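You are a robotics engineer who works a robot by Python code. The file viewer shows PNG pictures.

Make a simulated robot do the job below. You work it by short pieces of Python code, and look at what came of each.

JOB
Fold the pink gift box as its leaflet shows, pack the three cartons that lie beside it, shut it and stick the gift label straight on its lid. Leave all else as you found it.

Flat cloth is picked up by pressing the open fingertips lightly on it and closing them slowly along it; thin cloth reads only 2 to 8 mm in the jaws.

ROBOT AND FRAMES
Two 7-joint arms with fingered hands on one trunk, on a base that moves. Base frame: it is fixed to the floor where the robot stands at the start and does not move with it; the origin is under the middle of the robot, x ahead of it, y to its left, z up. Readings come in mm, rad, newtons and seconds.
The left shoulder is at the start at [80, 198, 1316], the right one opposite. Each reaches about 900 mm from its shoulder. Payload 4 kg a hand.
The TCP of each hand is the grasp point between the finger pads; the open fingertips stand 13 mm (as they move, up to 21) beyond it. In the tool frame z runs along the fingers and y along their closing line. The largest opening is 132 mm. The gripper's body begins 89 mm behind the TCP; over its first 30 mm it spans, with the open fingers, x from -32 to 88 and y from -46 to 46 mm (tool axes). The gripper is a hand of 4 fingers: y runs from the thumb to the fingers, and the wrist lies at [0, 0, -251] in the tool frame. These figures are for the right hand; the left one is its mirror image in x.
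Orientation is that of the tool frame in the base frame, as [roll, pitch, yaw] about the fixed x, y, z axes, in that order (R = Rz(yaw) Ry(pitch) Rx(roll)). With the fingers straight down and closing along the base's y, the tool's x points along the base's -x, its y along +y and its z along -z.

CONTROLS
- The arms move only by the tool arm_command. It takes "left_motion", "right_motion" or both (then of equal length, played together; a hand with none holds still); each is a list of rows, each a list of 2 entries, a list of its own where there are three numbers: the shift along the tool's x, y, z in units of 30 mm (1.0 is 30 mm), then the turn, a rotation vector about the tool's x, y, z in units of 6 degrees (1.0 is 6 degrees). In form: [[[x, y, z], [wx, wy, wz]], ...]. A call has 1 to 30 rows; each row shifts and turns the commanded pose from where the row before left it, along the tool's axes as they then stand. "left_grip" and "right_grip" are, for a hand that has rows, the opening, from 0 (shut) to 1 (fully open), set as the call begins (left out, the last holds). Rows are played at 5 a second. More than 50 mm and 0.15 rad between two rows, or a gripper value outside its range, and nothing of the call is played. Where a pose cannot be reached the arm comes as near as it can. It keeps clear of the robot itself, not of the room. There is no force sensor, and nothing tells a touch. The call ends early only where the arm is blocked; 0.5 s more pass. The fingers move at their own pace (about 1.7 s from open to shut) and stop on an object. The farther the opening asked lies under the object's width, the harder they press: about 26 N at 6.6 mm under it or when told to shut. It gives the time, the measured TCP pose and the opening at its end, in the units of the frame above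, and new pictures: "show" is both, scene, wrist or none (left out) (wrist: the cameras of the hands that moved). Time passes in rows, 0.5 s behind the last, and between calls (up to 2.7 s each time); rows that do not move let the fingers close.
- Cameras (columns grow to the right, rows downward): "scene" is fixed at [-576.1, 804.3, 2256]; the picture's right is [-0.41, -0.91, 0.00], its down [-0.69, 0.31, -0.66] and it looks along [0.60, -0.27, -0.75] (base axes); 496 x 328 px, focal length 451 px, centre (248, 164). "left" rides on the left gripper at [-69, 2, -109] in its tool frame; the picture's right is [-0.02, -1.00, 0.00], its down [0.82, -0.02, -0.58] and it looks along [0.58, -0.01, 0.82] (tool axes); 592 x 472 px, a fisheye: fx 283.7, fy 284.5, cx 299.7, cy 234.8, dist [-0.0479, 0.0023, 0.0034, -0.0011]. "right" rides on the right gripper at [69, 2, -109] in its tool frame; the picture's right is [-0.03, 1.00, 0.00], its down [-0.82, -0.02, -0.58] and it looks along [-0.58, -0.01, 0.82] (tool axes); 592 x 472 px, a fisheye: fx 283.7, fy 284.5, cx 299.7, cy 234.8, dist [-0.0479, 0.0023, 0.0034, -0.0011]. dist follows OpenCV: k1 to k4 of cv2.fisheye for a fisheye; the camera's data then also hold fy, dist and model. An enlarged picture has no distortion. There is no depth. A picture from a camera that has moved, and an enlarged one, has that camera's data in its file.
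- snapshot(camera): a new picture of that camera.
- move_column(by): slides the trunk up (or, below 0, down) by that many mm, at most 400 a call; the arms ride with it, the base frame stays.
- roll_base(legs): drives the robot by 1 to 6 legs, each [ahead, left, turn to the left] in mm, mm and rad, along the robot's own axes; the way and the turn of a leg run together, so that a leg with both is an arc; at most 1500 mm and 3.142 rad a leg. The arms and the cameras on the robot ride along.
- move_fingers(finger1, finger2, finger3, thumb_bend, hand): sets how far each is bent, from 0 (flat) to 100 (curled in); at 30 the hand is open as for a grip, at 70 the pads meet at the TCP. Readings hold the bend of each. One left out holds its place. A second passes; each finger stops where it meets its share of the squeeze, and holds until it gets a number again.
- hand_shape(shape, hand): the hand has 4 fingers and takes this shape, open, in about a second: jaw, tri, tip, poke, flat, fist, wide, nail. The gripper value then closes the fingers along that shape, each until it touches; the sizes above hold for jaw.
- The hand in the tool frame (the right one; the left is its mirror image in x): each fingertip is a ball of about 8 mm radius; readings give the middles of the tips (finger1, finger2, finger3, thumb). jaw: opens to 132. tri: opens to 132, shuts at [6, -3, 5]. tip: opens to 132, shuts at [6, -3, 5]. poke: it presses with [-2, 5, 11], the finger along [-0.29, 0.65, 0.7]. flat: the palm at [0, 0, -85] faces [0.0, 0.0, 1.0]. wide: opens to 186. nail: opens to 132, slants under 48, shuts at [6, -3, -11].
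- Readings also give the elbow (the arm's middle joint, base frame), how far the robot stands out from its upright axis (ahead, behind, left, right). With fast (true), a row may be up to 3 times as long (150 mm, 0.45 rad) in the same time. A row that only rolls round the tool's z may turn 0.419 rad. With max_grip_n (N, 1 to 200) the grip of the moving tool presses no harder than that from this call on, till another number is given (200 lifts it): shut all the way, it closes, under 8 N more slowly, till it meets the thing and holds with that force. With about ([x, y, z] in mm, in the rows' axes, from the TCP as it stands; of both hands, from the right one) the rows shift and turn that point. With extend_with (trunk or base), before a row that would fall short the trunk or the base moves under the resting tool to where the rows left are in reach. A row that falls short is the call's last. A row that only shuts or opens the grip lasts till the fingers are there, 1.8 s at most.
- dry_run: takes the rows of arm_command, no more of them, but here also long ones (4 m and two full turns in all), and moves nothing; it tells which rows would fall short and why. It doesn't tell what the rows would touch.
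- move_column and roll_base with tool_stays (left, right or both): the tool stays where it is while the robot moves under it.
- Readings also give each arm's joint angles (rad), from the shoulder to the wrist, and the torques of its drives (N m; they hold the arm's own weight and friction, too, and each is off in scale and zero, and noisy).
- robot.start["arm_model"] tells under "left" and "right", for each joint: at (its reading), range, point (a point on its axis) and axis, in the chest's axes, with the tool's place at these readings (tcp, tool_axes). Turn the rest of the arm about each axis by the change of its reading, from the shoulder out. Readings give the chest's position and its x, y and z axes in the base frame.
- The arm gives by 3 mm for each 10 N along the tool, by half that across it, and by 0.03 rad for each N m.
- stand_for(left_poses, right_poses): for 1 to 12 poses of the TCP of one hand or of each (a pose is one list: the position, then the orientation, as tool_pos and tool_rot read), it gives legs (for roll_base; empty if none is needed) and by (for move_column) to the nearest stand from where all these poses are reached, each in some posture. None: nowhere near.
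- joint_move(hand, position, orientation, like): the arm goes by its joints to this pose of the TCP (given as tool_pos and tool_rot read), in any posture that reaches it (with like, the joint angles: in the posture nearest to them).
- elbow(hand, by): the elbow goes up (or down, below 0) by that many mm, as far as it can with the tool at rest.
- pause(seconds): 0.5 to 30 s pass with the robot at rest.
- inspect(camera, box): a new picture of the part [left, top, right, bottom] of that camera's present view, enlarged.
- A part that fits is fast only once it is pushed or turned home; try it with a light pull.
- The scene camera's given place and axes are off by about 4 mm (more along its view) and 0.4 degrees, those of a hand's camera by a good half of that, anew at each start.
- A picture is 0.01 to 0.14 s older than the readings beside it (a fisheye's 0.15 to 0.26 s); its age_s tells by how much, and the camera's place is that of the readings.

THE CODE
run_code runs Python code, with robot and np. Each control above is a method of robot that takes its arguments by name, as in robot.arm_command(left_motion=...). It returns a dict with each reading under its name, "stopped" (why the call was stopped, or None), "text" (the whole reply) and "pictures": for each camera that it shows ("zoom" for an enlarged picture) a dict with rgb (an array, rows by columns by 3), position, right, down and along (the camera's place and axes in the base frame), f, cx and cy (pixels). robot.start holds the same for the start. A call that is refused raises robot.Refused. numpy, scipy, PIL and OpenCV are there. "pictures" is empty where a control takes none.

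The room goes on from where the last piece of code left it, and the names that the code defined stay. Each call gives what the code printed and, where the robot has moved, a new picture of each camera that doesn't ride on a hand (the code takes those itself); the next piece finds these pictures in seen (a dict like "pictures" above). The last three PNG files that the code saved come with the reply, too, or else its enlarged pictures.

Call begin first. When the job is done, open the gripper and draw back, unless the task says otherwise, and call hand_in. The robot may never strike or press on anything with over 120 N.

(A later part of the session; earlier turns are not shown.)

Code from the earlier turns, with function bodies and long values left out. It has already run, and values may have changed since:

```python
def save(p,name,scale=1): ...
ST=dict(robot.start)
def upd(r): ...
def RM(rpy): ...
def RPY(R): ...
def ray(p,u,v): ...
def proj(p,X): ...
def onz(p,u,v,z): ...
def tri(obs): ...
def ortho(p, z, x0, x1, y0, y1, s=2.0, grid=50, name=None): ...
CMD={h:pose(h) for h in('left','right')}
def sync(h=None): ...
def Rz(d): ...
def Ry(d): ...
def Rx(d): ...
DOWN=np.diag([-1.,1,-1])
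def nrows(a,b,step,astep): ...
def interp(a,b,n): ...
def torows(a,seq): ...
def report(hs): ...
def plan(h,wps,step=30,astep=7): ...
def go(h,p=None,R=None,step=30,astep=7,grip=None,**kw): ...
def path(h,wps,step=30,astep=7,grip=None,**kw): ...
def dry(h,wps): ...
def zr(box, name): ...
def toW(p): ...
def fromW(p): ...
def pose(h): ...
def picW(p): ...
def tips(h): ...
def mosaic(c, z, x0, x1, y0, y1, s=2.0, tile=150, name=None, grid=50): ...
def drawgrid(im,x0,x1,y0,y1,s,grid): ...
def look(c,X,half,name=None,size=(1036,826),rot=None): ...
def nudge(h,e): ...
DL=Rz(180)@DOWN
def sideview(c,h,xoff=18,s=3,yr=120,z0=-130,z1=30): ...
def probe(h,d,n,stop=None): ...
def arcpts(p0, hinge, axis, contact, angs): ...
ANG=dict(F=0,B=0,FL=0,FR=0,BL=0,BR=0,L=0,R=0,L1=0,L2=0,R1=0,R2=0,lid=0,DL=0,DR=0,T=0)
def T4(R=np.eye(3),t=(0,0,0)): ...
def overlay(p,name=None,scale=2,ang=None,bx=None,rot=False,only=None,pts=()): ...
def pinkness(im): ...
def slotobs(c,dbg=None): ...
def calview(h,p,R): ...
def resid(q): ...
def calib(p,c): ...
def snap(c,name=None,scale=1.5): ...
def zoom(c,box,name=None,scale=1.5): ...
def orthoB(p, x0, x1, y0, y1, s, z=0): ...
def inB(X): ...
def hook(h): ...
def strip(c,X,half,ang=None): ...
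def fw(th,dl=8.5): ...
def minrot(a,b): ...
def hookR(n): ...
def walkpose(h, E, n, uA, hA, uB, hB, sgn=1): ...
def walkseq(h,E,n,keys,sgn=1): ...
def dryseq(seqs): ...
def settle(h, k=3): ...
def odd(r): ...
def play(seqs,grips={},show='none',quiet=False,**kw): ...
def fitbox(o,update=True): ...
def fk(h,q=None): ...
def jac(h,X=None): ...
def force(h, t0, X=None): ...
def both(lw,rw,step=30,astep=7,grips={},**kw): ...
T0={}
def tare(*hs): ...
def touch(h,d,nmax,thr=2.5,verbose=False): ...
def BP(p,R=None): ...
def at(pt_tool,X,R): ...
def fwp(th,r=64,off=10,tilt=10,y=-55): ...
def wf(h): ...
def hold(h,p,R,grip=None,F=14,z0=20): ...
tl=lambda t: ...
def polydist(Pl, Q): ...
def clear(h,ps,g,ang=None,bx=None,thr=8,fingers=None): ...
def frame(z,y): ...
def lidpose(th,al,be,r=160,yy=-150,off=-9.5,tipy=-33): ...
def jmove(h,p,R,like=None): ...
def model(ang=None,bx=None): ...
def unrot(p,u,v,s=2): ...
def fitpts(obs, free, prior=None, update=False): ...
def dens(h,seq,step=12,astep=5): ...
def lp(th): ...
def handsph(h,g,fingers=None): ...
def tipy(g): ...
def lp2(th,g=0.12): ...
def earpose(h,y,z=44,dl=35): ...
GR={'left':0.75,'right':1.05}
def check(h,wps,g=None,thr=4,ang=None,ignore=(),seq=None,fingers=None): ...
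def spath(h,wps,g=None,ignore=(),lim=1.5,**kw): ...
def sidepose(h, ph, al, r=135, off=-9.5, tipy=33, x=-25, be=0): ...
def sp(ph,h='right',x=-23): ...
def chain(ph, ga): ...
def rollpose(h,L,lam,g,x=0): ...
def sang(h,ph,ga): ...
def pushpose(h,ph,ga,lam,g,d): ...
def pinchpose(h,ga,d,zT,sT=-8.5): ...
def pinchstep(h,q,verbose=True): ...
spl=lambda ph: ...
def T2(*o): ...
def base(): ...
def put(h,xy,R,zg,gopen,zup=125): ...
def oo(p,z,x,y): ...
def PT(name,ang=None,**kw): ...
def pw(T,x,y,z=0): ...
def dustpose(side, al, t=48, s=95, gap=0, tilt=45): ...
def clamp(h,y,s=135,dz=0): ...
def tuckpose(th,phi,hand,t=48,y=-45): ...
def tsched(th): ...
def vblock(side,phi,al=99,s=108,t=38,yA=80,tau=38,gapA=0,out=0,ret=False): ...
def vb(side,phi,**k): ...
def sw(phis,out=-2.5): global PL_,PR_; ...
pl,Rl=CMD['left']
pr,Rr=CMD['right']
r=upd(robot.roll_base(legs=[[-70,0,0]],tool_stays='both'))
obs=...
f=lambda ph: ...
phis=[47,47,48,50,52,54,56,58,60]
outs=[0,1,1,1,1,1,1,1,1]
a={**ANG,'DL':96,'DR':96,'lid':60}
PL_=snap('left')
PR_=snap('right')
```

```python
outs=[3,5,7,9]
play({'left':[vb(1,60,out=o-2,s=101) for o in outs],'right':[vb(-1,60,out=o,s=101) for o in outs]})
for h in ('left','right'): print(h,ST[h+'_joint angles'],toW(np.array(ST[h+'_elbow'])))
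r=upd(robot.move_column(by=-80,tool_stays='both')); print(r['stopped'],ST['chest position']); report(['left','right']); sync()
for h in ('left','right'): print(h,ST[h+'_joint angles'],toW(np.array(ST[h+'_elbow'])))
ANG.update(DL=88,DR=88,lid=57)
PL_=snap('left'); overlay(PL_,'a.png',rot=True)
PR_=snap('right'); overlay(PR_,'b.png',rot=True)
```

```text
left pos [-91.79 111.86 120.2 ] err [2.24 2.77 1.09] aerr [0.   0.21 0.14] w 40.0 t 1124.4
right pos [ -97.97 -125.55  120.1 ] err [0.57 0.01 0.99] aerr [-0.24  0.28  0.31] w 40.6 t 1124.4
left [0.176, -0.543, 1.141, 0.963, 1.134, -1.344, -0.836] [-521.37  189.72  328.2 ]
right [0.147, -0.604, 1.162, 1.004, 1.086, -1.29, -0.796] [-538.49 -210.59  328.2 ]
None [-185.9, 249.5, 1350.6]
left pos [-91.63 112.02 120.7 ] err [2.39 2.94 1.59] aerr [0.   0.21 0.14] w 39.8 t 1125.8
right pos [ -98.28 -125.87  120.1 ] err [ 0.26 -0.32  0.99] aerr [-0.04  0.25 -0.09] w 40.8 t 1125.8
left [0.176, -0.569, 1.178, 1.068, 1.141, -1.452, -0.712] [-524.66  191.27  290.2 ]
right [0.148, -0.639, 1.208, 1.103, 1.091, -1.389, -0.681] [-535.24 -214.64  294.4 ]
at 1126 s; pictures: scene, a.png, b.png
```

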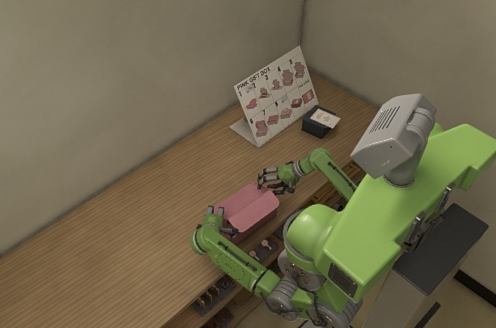

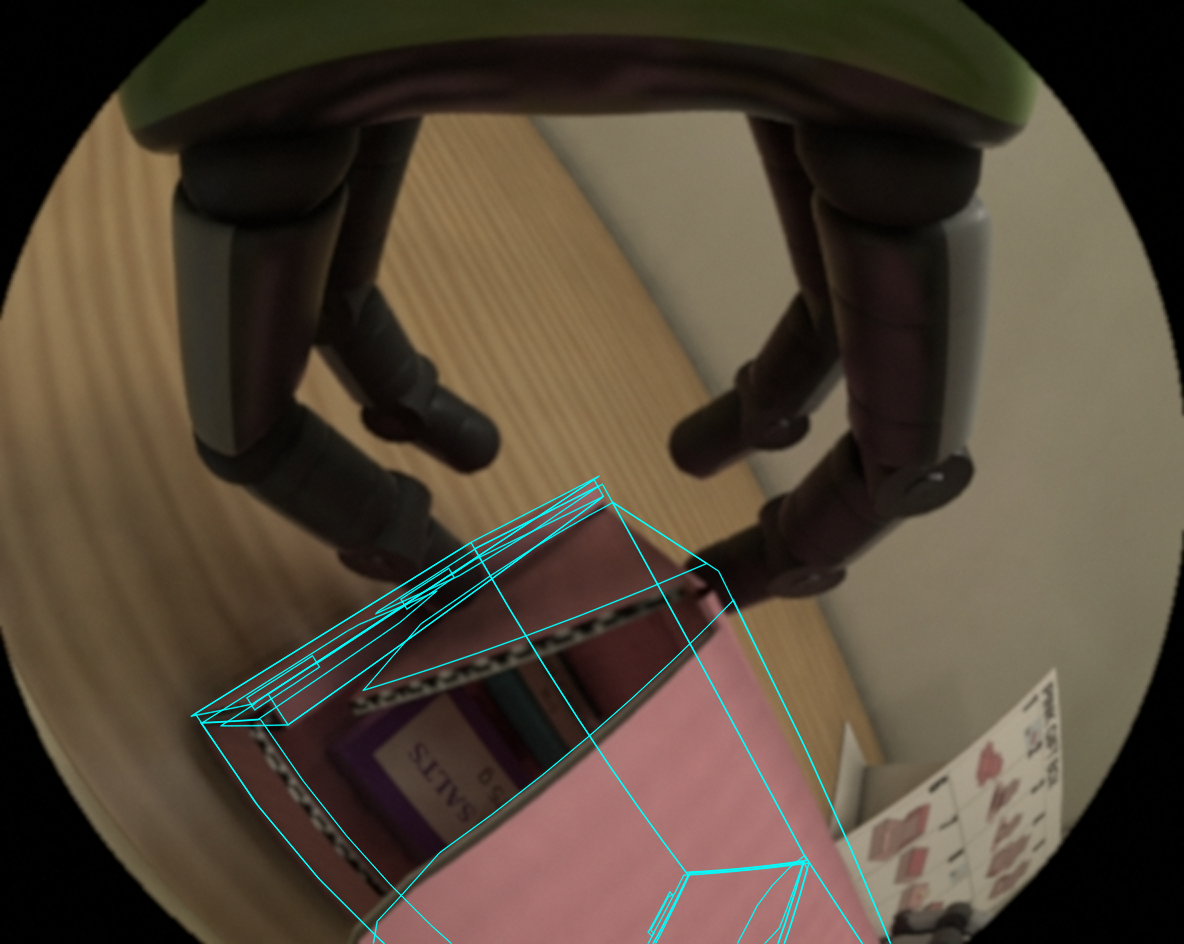

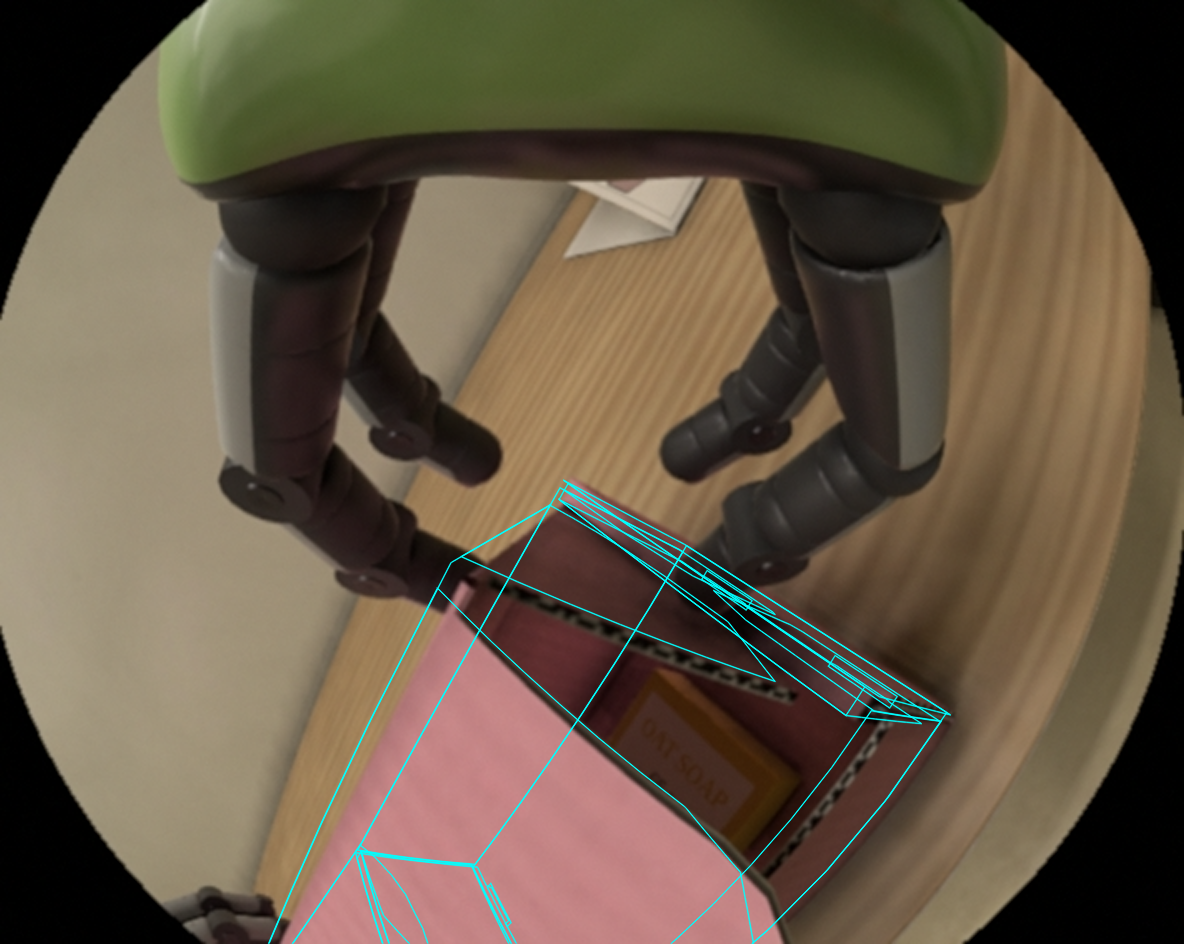

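```python
obs=[(PL_,unrot(PL_,196,722),'floor',(-74.3,116)),(PR_,unrot(PR_,948,718),'floor',(-74.3,-116)),
     (PL_,unrot(PL_,256,728),'F',(75.3,-107)),(PR_,unrot(PR_,884,718),'F',(75.3,107)),
     (PL_,unrot(PL_,700,594),'lid',(145,105)),(PR_,unrot(PR_,473,583),'lid',(145,-105)),
     (PL_,unrot(PL_,355,708),'DL',(66,-115)),(PR_,unrot(PR_,796,700),'DR',(66,115))]
print(fitpts(obs,['x','y','yaw','lid','DL','DR'],update=True))
def fvb(phi,th,tB=36,W=62,y=0,gap=0):
    la=phi+(90-ANG['B'])
    T=PT('lid',lid=la); es,ey,en=T[:3,0],T[:3,1],T[:3,2]; O=T[:3,3]
    a=np.radians(th); sB=145+tB*np.cos(a)+10*np.sin(a); nB=tB*np.sin(a)-10*np.cos(a)
    sA=sB-np.sqrt(W**2-(nB+10)**2)
    B=O+es*sB+en*nB+ey*y; A=O+es*sA-10*en+ey*y
    u=(B-A)/W; x=-ey; z=np.cross(x,u)
    R=np.column_stack([x,u,z])
    return ((A+B)/2-(5+gap)*z,R)
gF=(62/2-8)/66; print(gF, np.round(fvb(58,56)[1],2), np.round(Rz(90)@DOWN,2))
for ph,th in [(58,56),(58,80),(58,106),(64,106),(72,106),(75,104)]:
    P=fvb(ph,th); a={**ANG,'lid':ph+1,'T':th}
    tip=pw(PT('T',ang=a),69.5,0,-2); F=pw(PT('F'),75.3,30)
    print(ph,th,np.round(P[0]),np.round(P[1][:,2],2),clear('right',P,gF,ang=a,thr=15),'tip-wall',np.round((tip-F)[[0,2]],1))
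```

```text
{'x': -90.1, 'y': -8.2, 'yaw': -1.4, 'lid': 58.3, 'DL': 89.6, 'DR': 89.5} res [1.7 2.3 5.3 5.5 0.7 0.8 0.4 1.9]
{'x': -90.1, 'y': -8.2, 'yaw': -1.4, 'lid': 58.3, 'DL': 89.6, 'DR': 89.5}
0.3484848484848485 [[-0.02 -1.    0.03]
 [-1.    0.02 -0.  ]
 [-0.   -0.03 -1.  ]] [[-0. -1.  0.]
 [-1.  0.  0.]
 [ 0.  0. -1.]]
58 56 [-144.   -7.  154.] [ 0.03 -0.   -1.  ] {'lid': (0.5, 'f3.tip'), 'T': (0.5, 'f1.tip')} tip-wall [-34.6  50.3]
58 80 [-140.   -7.  146.] [ 0.22 -0.01 -0.98] {'lid': (0.4, 'f3.tip'), 'T': (0.5, 'f1.tip')} tip-wall [-18.3  26.4]
58 106 [-129.   -7.  136.] [ 0.31 -0.01 -0.95] {'lid': (0.4, 'f3.tip'), 'T': (0.4, 'f1.tip')} tip-wall [ 8.6 10.5]
64 106 [-135.   -7.  124.] [ 0.4  -0.01 -0.91] {'lid': (0.4, 'f3.tip'), 'T': (0.4, 'f1.tip')} tip-wall [ 8.3 -4.6]
72 106 [-140.   -7.  107.] [ 0.53 -0.01 -0.85] {'F': (0.5, 'f1.tip'), 'lid': (0.4, 'f3.tip'), 'T': (0.4, 'f1.tip')} tip-wall [ 10.3 -24.7]
75 104 [-143.   -7.  101.] [ 0.57 -0.01 -0.82] {'F': (-6.9, 'f1.tip'), 'lid': (0.4, 'f3.tip'), 'T': (0.4, 'f1.tip')} tip-wall [  9.3 -32. ]
at 1126 s; pictures: none, as the robot has not moved
```

```python
p0,R0_=CMD['right']
wr=[(p0+[8,-35,15],R0_),(p0+[20,-70,75],Rx(15)@Rz(-30)@DOWN),(np.array([-100,-170,210.]),Rz(45)@DOWN),(np.array([-135,-60,205.]),Rz(89)@DOWN),fvb(57.5,56,gap=25)]
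print(check('right',wr,thr=8),dry('right',wr+[fvb(58,56),fvb(58,104),fvb(70,104)])[:200])
path('right',wr,grip=gF,step=25); GR['right']=gF; settle('right')
PR_=snap('right'); overlay(PR_,'b.png',rot=True)
PL_=snap('left'); overlay(PL_,'a.png',rot=True)
```

```text
{'lid': (2.6, 'f1.tip', 0), 'DR': (4.9, 'f1.tip', 0)} every row is in reach
right fingertips at the last pose, as now bent (base frame): [[271.0, 379.0, 893.0], [261.0, 413.0, 893.0], [309.0, 427.0, 921.0], [318.0, 391.0, 921.0]]
right pos [-143.11   -6.85  178.4 ] err [ 0.2   0.05 -2.07] aerr [-0.12 -0.14  0.19] w 45.9 t 1132.2
at 1135 s; pictures: scene, b.png, a.png
```

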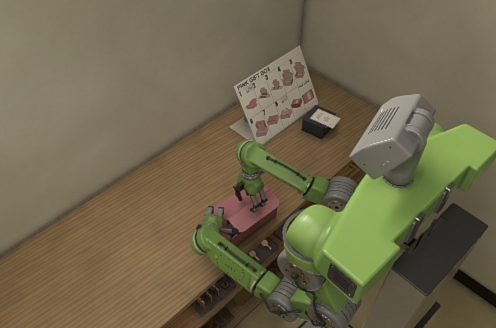

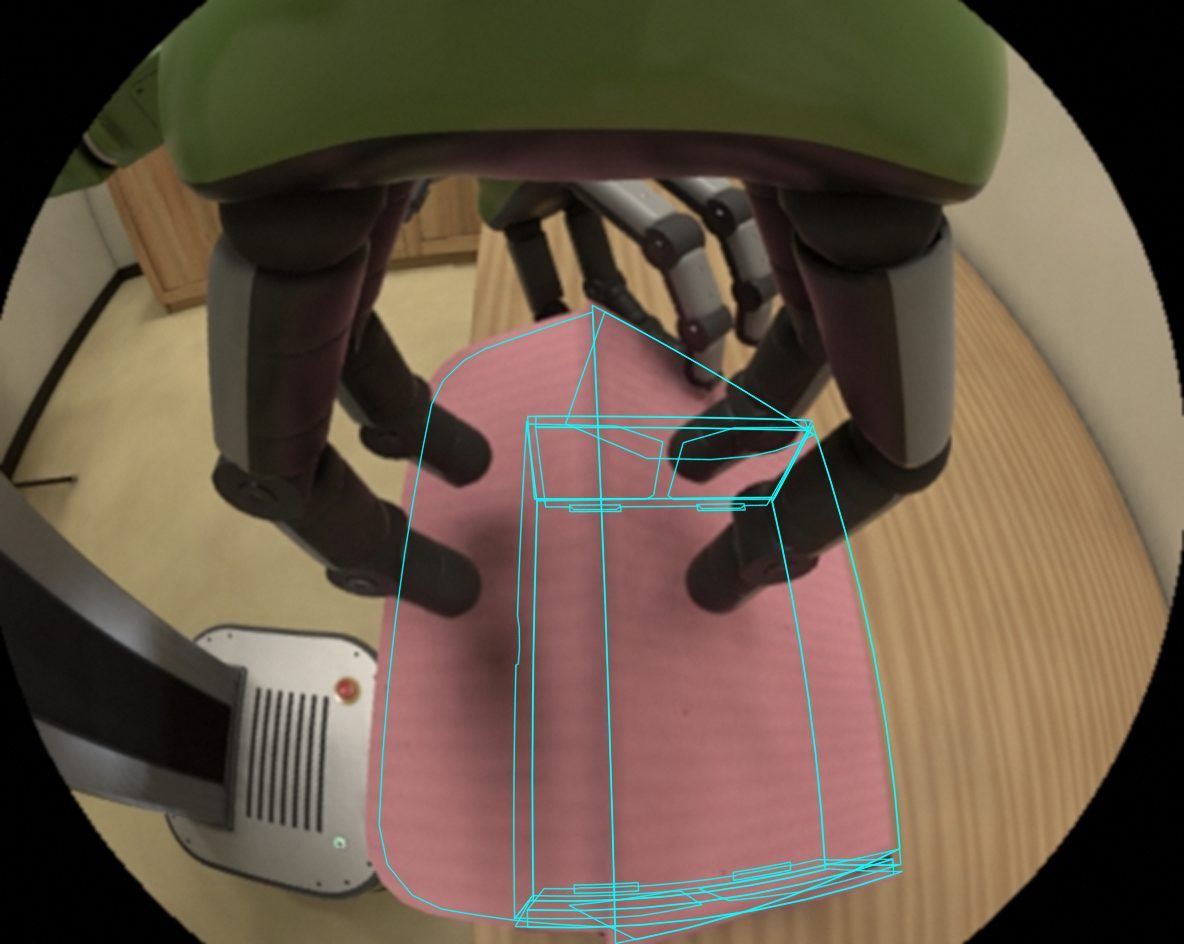

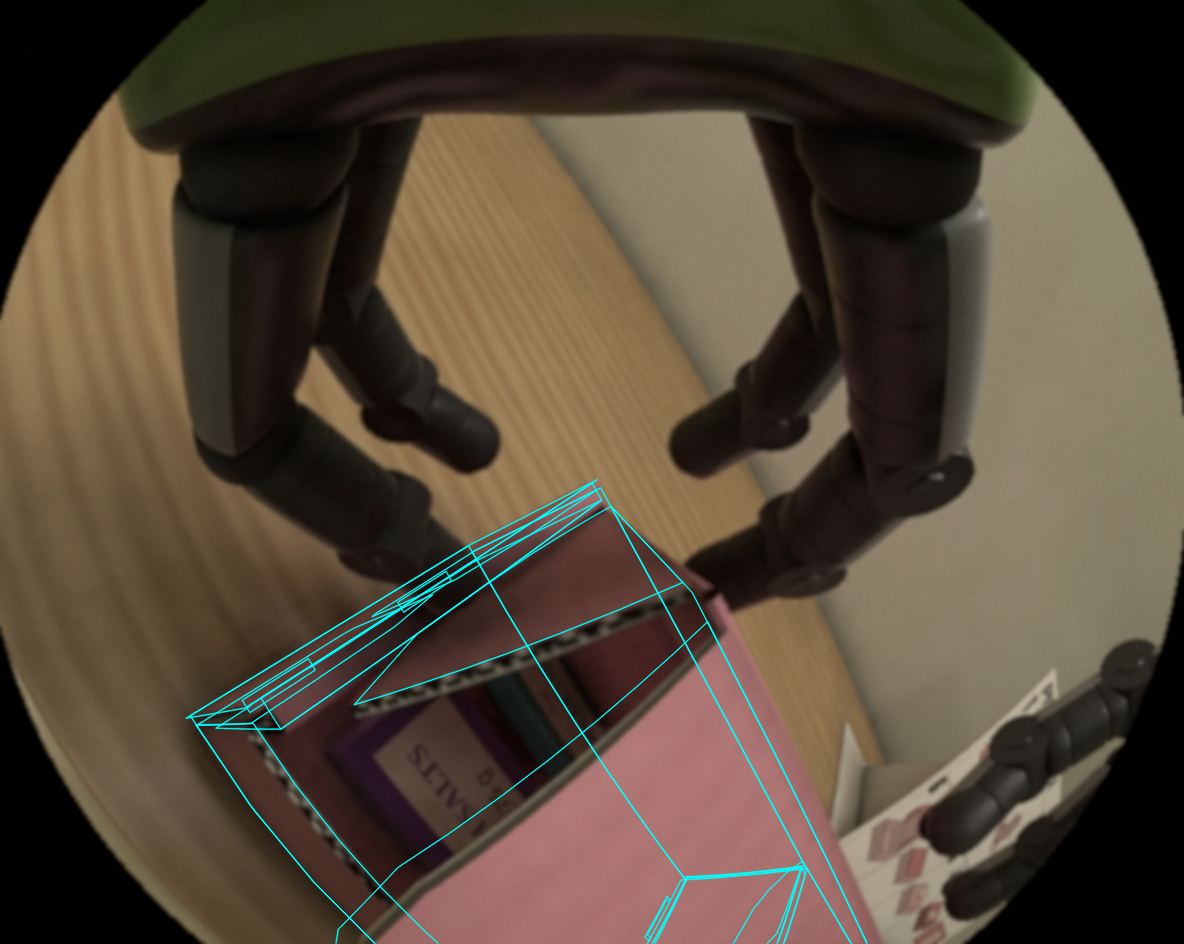

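```python
ANG.update(B=90.5,lid=56.5)
tare('right')
play({'right':[fvb(57.5,56,gap=g) for g in (20,15,10,6,3,1,0)]})
print(force('right',T0['right']))
def bstop(gap=0,y=0,z=38,tilt=40,lean=3,flip=False):
    R=Rx(-tilt)@Ry(0)@DL; R=Rz(-lean)@R
    if flip: R=R@np.diag([-1,-1,1.])
    tipx=18 if flip else -18
    X=np.array([76.3+8.5+gap,y,z])
    return BP(X-R@np.array([tipx,0,5.]),R)
for flip in (False,True):
  for tilt in (30,45,55):
    P=bstop(flip=flip,tilt=tilt); print(flip,tilt,np.round(P[0]),np.round(P[1][:,2],2),clear('left',P,0,thr=20))
p0,R0_=CMD['left']
P=bstop(gap=15,tilt=45)
wl=[(p0+[8,35,15],R0_),(p0+[40,80,40],Rx(-35)@Rz(25)@DL),(P[0]+[0,170,70],P[1]),(P[0]+[0,120,30],P[1]),P,bstop(tilt=45)]
print(check('left',wl,g=0,thr=8),dry('left',wl)[:300])
```

```text
right pos [-145.1    -6.86  157.8 ] err [-0.28  0.    2.32] aerr [-0.11  0.03  0.25] w 45.9 t 1137.1
[-1.48 -0.4   1.41]
False 30 [13. -9. 44.] [-0.04 -0.5  -0.87] {'B': (0.3, 'f1.mid'), 'lid': (0.5, 'f1.mid')}
False 45 [13. -8. 44.] [-0.05 -0.71 -0.71] {'B': (0.8, 'f1.mid'), 'BL': (12.1, 'palm'), 'L': (11.4, 'palm'), 'L1': (10.1, 'palm'), 'L2': (10.1, 'palm'), 'lid': (0.9, 'cam'), 'DL': (8.1, 'palm')}
False 55 [13. -8. 43.] [-0.06 -0.82 -0.57] {'floor': (19.2, 'th.mid'), 'B': (-1.2, 'palm'), 'BL': (-0.1, 'palm'), 'L': (-0.7, 'palm'), 'L1': (0.8, 'palm'), 'L2': (0.8, 'palm'), 'lid': (-12.0, 'cam'), 'DL': (-10.1, 'cam'), 'table': (19.7, 'th.mid')}
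True 30 [13. -9. 44.] [-0.04 -0.5  -0.87] {'B': (0.3, 'f3.mid'), 'lid': (0.5, 'f3.mid')}
True 45 [13. -8. 44.] [-0.05 -0.71 -0.71] {'B': (0.8, 'f3.mid'), 'BL': (12.1, 'palm'), 'L': (11.4, 'palm'), 'L1': (10.1, 'palm'), 'L2': (10.1, 'palm'), 'lid': (1.2, 'f3.mid'), 'DL': (8.1, 'palm')}
True 55 [13. -8. 43.] [-0.06 -0.82 -0.57] {'floor': (19.2, 'f2.mid'), 'B': (-1.2, 'palm'), 'BL': (-0.1, 'palm'), 'L': (-0.7, 'palm'), 'L1': (0.8, 'palm'), 'L2': (0.8, 'palm'), 'lid': (-1.1, 'palm'), 'DL': (1.0, 'palm'), 'table': (19.7, 'f2.mid')}
{'lid': (-3.3, 'f1.tip', 0), 'DL': (-3.6, 'f1.tip', 0), 'B': (0.8, 'f1.mid', 37)} left hand would fall short: row 5, 6, 7, 8 (row 5: the arm is stretched; short by 20.0 mm and 0.105 rad; the last pose is in reach with the trunk moved by -50.0 mm; with extend_with the robot looks for a place from which the rows are in reach)
left fingertips at the last pose, as now bent (base fram
at 1137 s; pictures: scene
```

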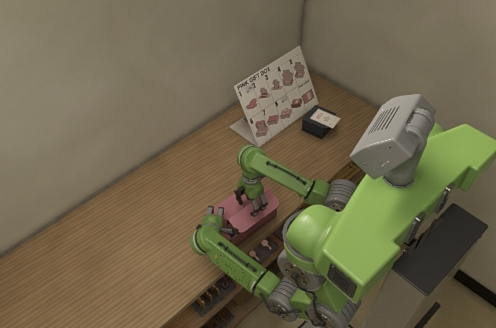

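```python
path('left',wl[:2],grip=0.0,step=20); GR['left']=0
k=dict(tilt=32,z=44)
P=bstop(gap=14,**k)
wl=[(P[0]+[0,170,60],P[1]),(P[0]+[0,120,20],P[1]),P,bstop(**k)]
print(check('left',wl,g=0,thr=12),dry('left',wl)[:400]); print(ST['chest position'])
PR_=snap('right'); overlay(PR_,'b.png',rot=True)
PL_=snap('left'); overlay(PL_,'a.png',rot=True)
```

```text
left pos [-52.29 190.57 160.8 ] err [-0.66 -1.44  0.1 ] aerr [-0.27 -0.4   0.05] w 0.0 t 1139.1
{'L': (10.3, 'f1.tip', 14), 'B': (0.5, 'f1.mid', 27), 'lid': (0.6, 'f1.mid', 27)} left hand would fall short: row 3, 4 (row 3: the arm is stretched; short by 11.0 mm and 0.0 rad; another posture of the arm reaches the last pose; with extend_with the robot looks for a place from which the rows are in reach)
left fingertips at the last pose, as now bent (base frame): [[419.0, 428.0, 856.0], [453.0, 442.0, 849.0], [451.0, 449.0, 844.0], [416.0, 437.0, 852.0]]
[-185.1, 251.7, 1344.7]
at 1139 s; pictures: scene, b.png, a.png
```

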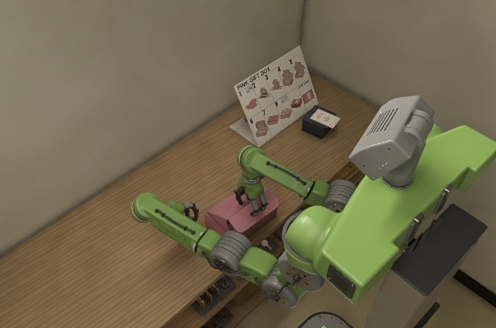

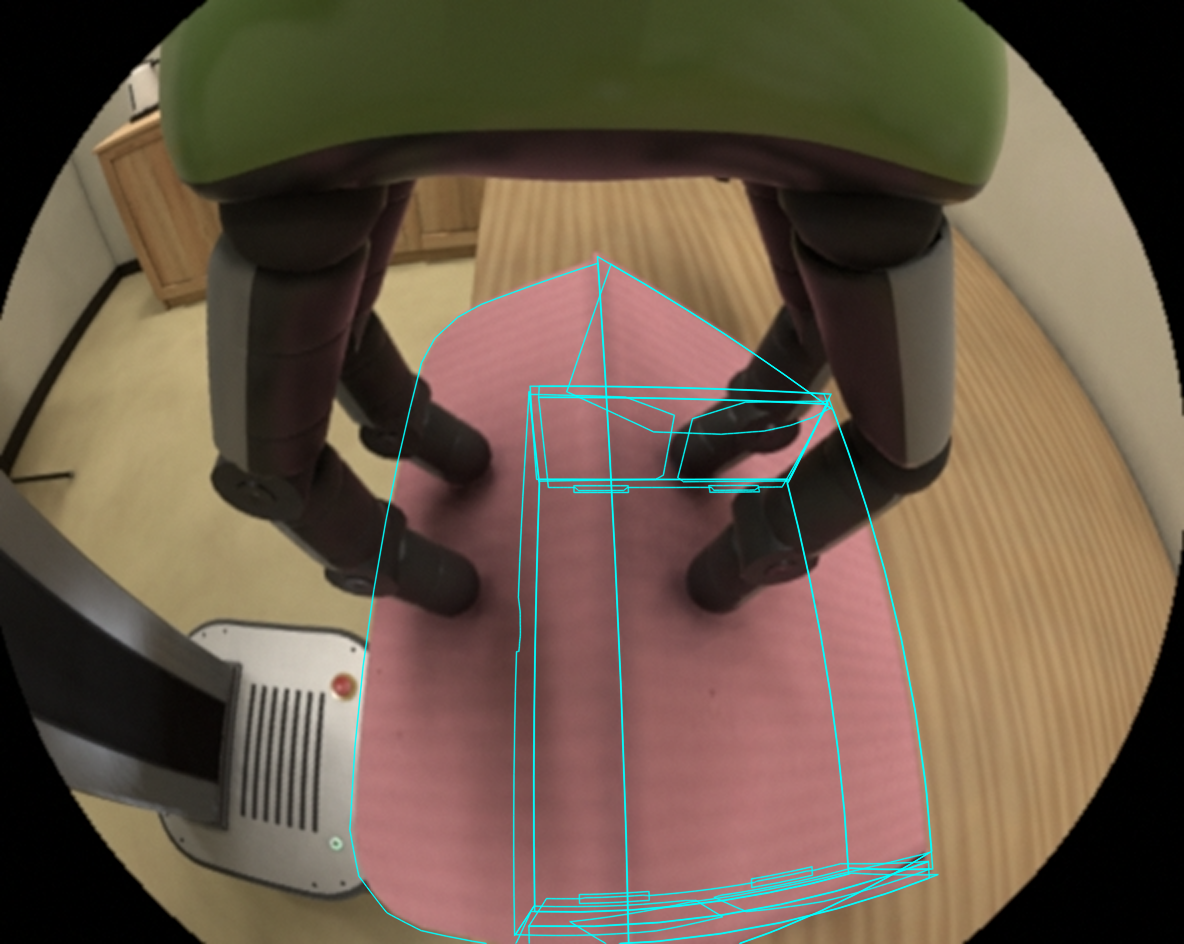

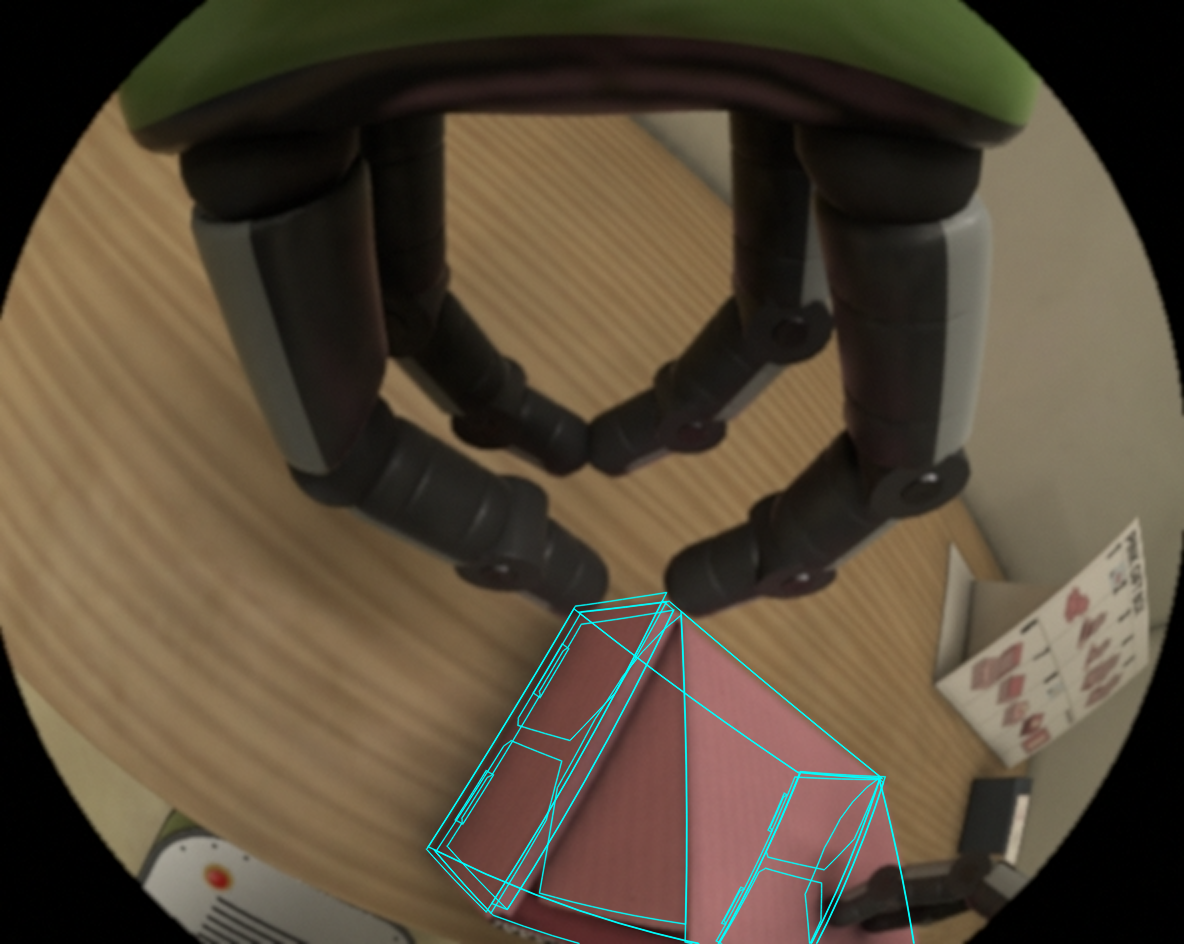

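```python
play({'left':[CMD['left']]*4},grips={'left':0.4})
play({'left':[CMD['left']]*6},grips={'left':0.0}); print(ST['left_fingertips'])
keep=CMD['right']
r=upd(robot.move_column(by=-55,tool_stays='both')); print(r['stopped'],ST['chest position']); report(['left','right']); sync()
print(dry('left',wl)[:300]); print(dry('right',[fvb(58,56),fvb(58,80),fvb(58,104),fvb(64,104),fvb(70,104)])[:300])
```

```text
left pos [-51.88 190.55 160.4 ] err [-0.25 -1.47 -0.3 ] aerr [-0.03 -0.56  0.18] w 52.6 t 1141.0
left pos [-51.79 190.52 160.4 ] err [-0.15 -1.5  -0.3 ] aerr [-0.03 -0.56  0.18] w 0.0 t 1144.2
[[-17.9, 6.3, 5.7], [18.4, 5.5, 4.9], [18.7, -2.5, 5.6], [-18.6, -2.5, 4.8]]
None [-184.4, 250.6, 1332.6]
left pos [-50.73 191.55 162.  ] err [ 0.9  -0.47  1.3 ] aerr [-0.17 -0.36 -0.03] w 0.0 t 1146.2
right pos [-145.24   -6.29  158.  ] err [-0.41  0.57  2.52] aerr [-0.12 -0.03  0.13] w 46.5 t 1146.2
left hand would fall short: row 4 (row 4: the arm is stretched; short by 61.0 mm and 0.0 rad; another posture of the arm reaches the last pose; with extend_with the robot looks for a place from which the rows are in reach)
left fingertips at the last pose, as now bent (base frame): [[419.0, 434.0, 8
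every row is in reach
right fingertips at the last pose, as now bent (base frame): [[267.0, 377.0, 892.0], [258.0, 412.0, 893.0], [309.0, 427.0, 923.0], [320.0, 391.0, 923.0]]
at 1146 s; pictures: scene
```

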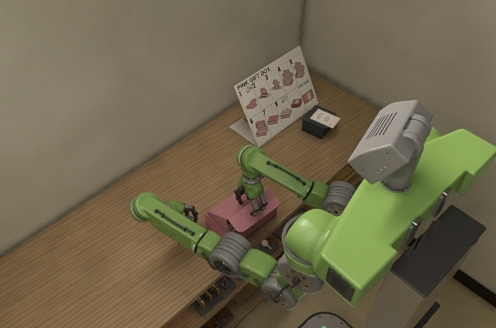

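```python
r=upd(robot.roll_base(legs=[[35,0,0]],tool_stays='both')); print(r['stopped'],base(),ST['chest position']); report(['left','right']); sync()
print(dry('left',wl)[:300]); print(dry('right',[fvb(58,56),fvb(58,80),fvb(58,104),fvb(64,104),fvb(70,104)])[:300])
print(ST['right_joint angles'])
```

```text
None (array([-606.2,  -14.6]), np.float64(-0.05)) [-151.7, 260.9, 1332.2]
left pos [-51.   190.69 162.1 ] err [-0.27 -0.86  0.1 ] aerr [ 0.13 -0.19  0.27] w 0.0 t 1147.8
right pos [-144.94   -7.33  158.4 ] err [ 0.31 -1.04  0.4 ] aerr [-0.06 -0.11  0.06] w 46.5 t 1147.8
every row is in reach
left fingertips at the last pose, as now bent (base frame): [[418.0, 434.0, 849.0], [453.0, 442.0, 849.0], [452.0, 450.0, 844.0], [416.0, 442.0, 844.0]]
every row is in reach
right fingertips at the last pose, as now bent (base frame): [[267.0, 379.0, 892.0], [257.0, 413.0, 893.0], [309.0, 428.0, 923.0], [319.0, 392.0, 923.0]]
[-0.496, -0.236, 1.333, 0.874, 1.016, -2.553, -1.599]
at 1148 s; pictures: scene
```

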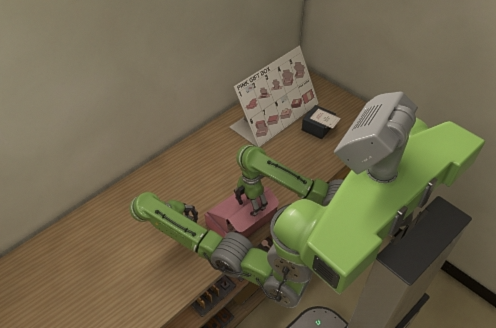

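```python
path('left',wl[:3],step=20); settle('left')
go('left',*bstop(gap=2,**k),step=4)
PL_=snap('left'); overlay(PL_,'a.png',rot=True)
```

```text
left pos [26.76 -8.23 48.8 ] err [-0.06  1.12 -1.44] aerr [ 0.01  0.23 -0.01] w 0.0 t 1151.5
left pos [16.09 -9.2  49.4 ] err [ 1.27 -0.14 -0.84] aerr [-0.31 -0.21 -0.07] w 0.0 t 1154.9
at 1155 s; pictures: scene, a.png
```

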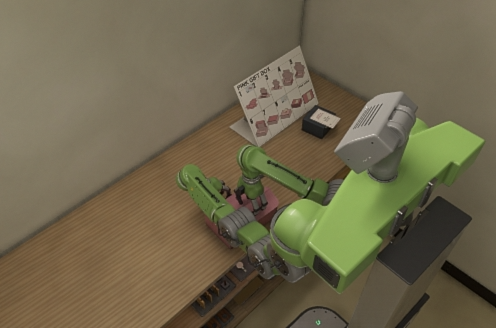

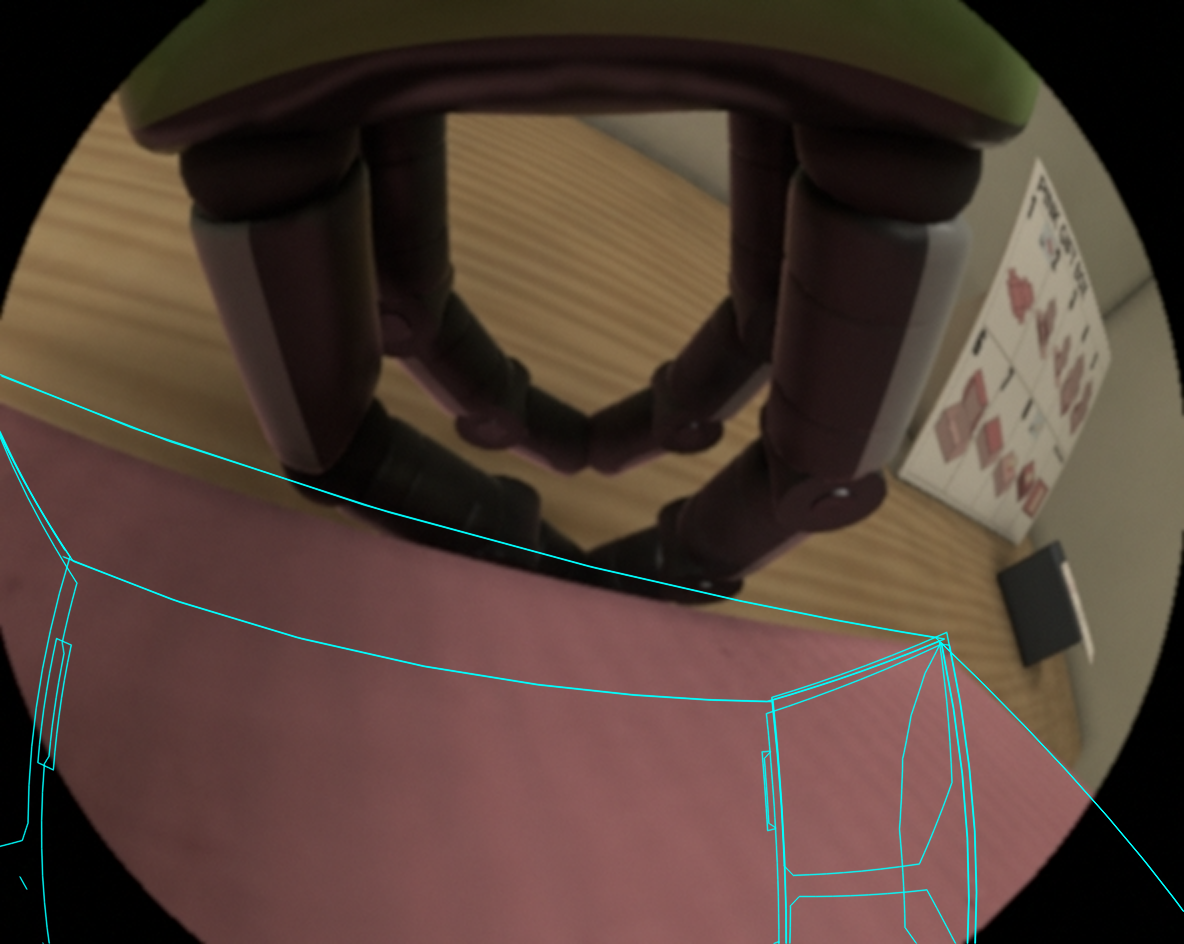

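```python
go('left',*bstop(gap=-2,**k),step=3)
tare('left','right')
play({'right':[fvb(57.5,th) for th in list(range(58,101,4))+[101]]})
print(force('left',T0['left']),force('right',T0['right']))
a={**ANG,'lid':57,'T':101}
PR_=snap('right'); overlay(PR_,'b.png',rot=True,ang=a)
PL_=snap('left'); overlay(PL_,'a.png',rot=True,ang=a)
z=look('right',inB(np.array([-74,-60,80.])),60,'c.png')
```

```text
left pos [11.04 -9.62 48.6 ] err [ 0.21 -0.66 -1.64] aerr [-0.31 -0.21 -0.07] w 0.0 t 1155.8
right pos [-134.72   -5.8   139.5 ] err [-1.63  1.35  0.31] aerr [ 0.01  0.32 -0.1 ] w 46.5 t 1158.7
[ 3.03 -0.34 -0.53] [-6.36  0.53  3.3 ]
at 1159 s; pictures: scene, b.png, a.png, c.png
```

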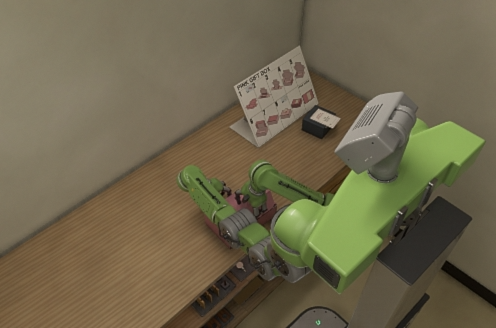

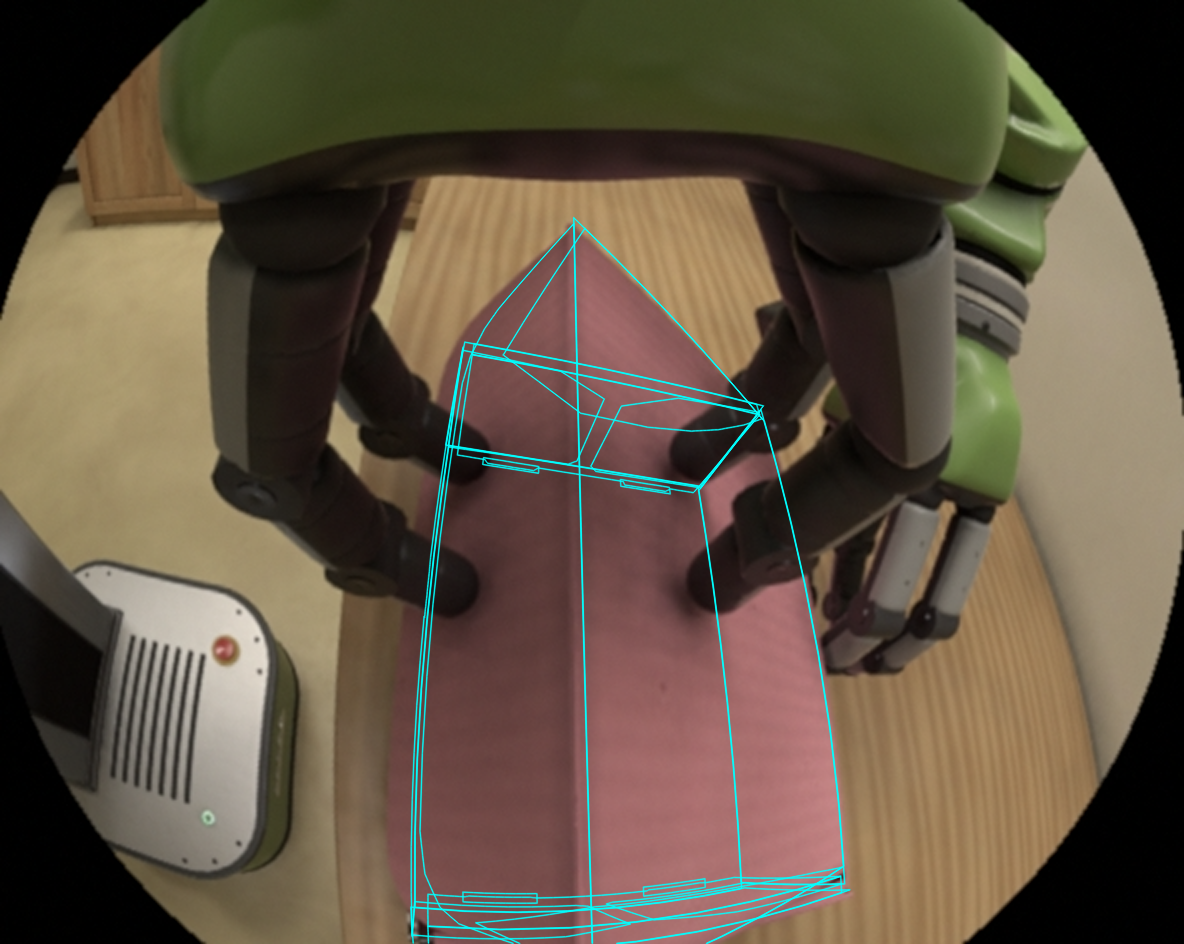

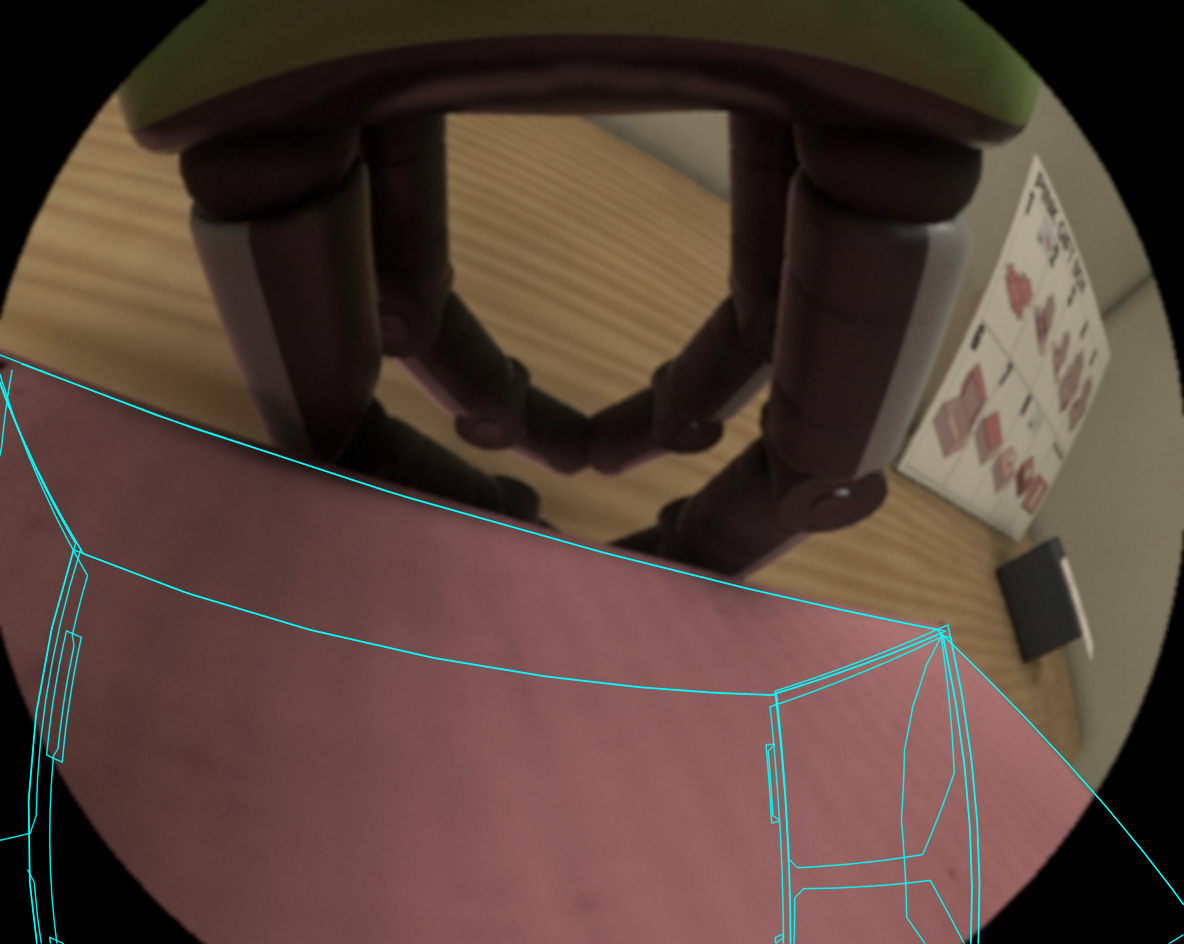

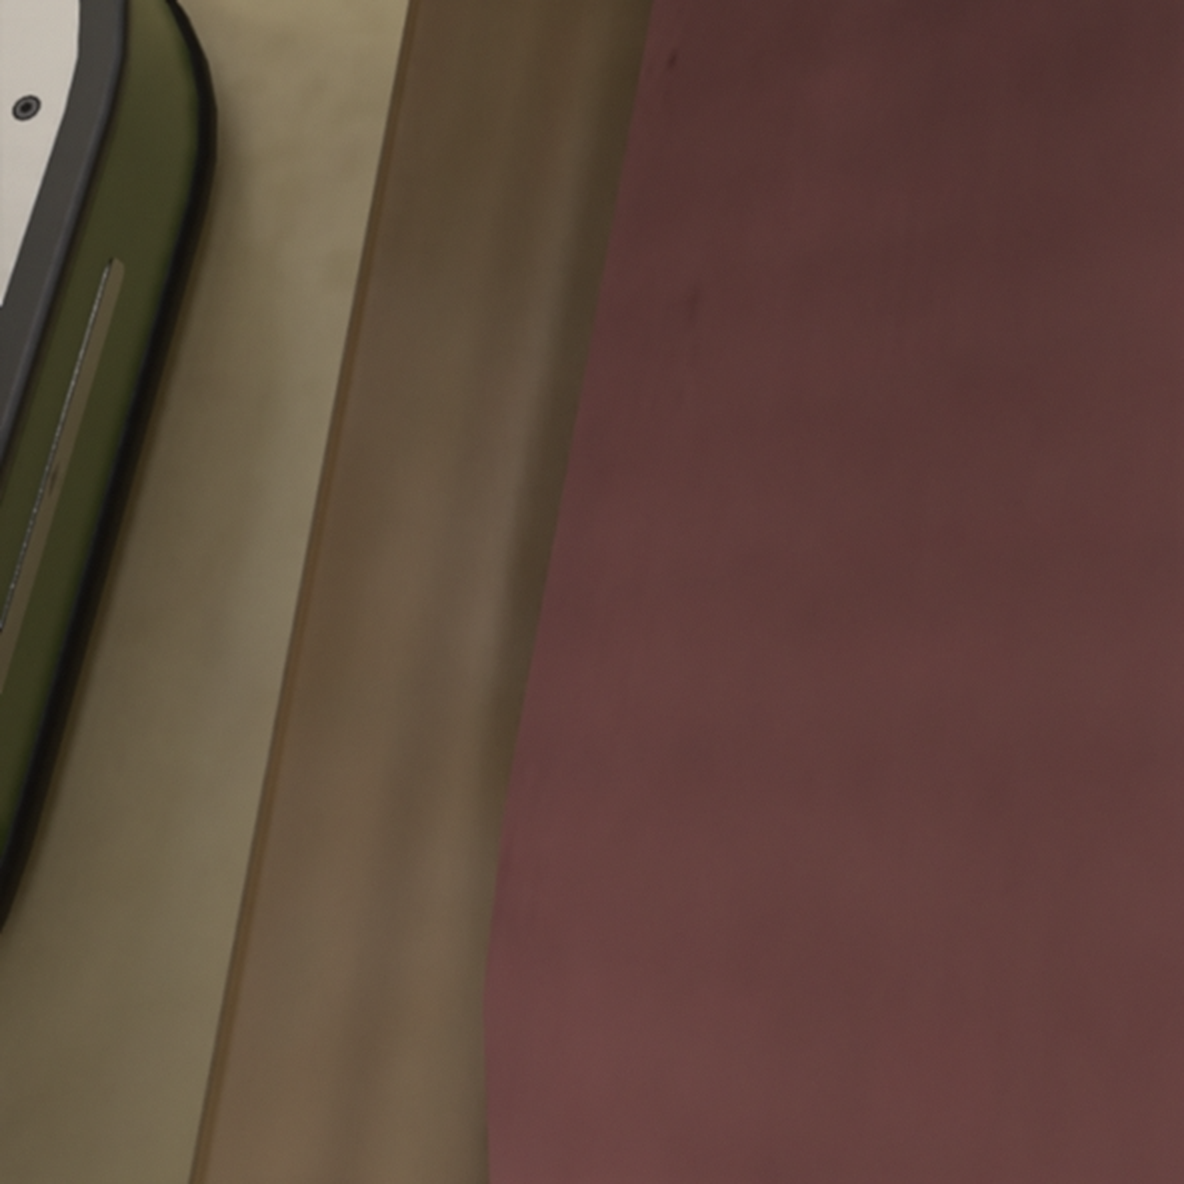

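```python
play({'right':[fvb(57.5,th) for th in (104,107,109,111)]})
print(force('left',T0['left']),force('right',T0['right']),ST['right_fingertips'])
a={**ANG,'lid':57,'T':105}
PR_=snap('right'); overlay(PR_,'b.png',rot=True,ang=a)
z=look('right',inB(np.array([-74,-70,80.])),45,'c.png')
```

```text
right pos [-130.15   -6.6   136.7 ] err [-2.6   0.69  1.  ] aerr [ 0.01  0.25 -0.16] w 46.6 t 1159.8
[ 3.48 -0.11 -0.62] [-8.07 -0.17  4.58] [[17.7, 30.8, 5.0], [-17.6, 30.0, 5.0], [-18.4, -30.4, 5.2], [18.7, -30.9, 4.7]]
at 1160 s; pictures: scene, b.png, c.png
```

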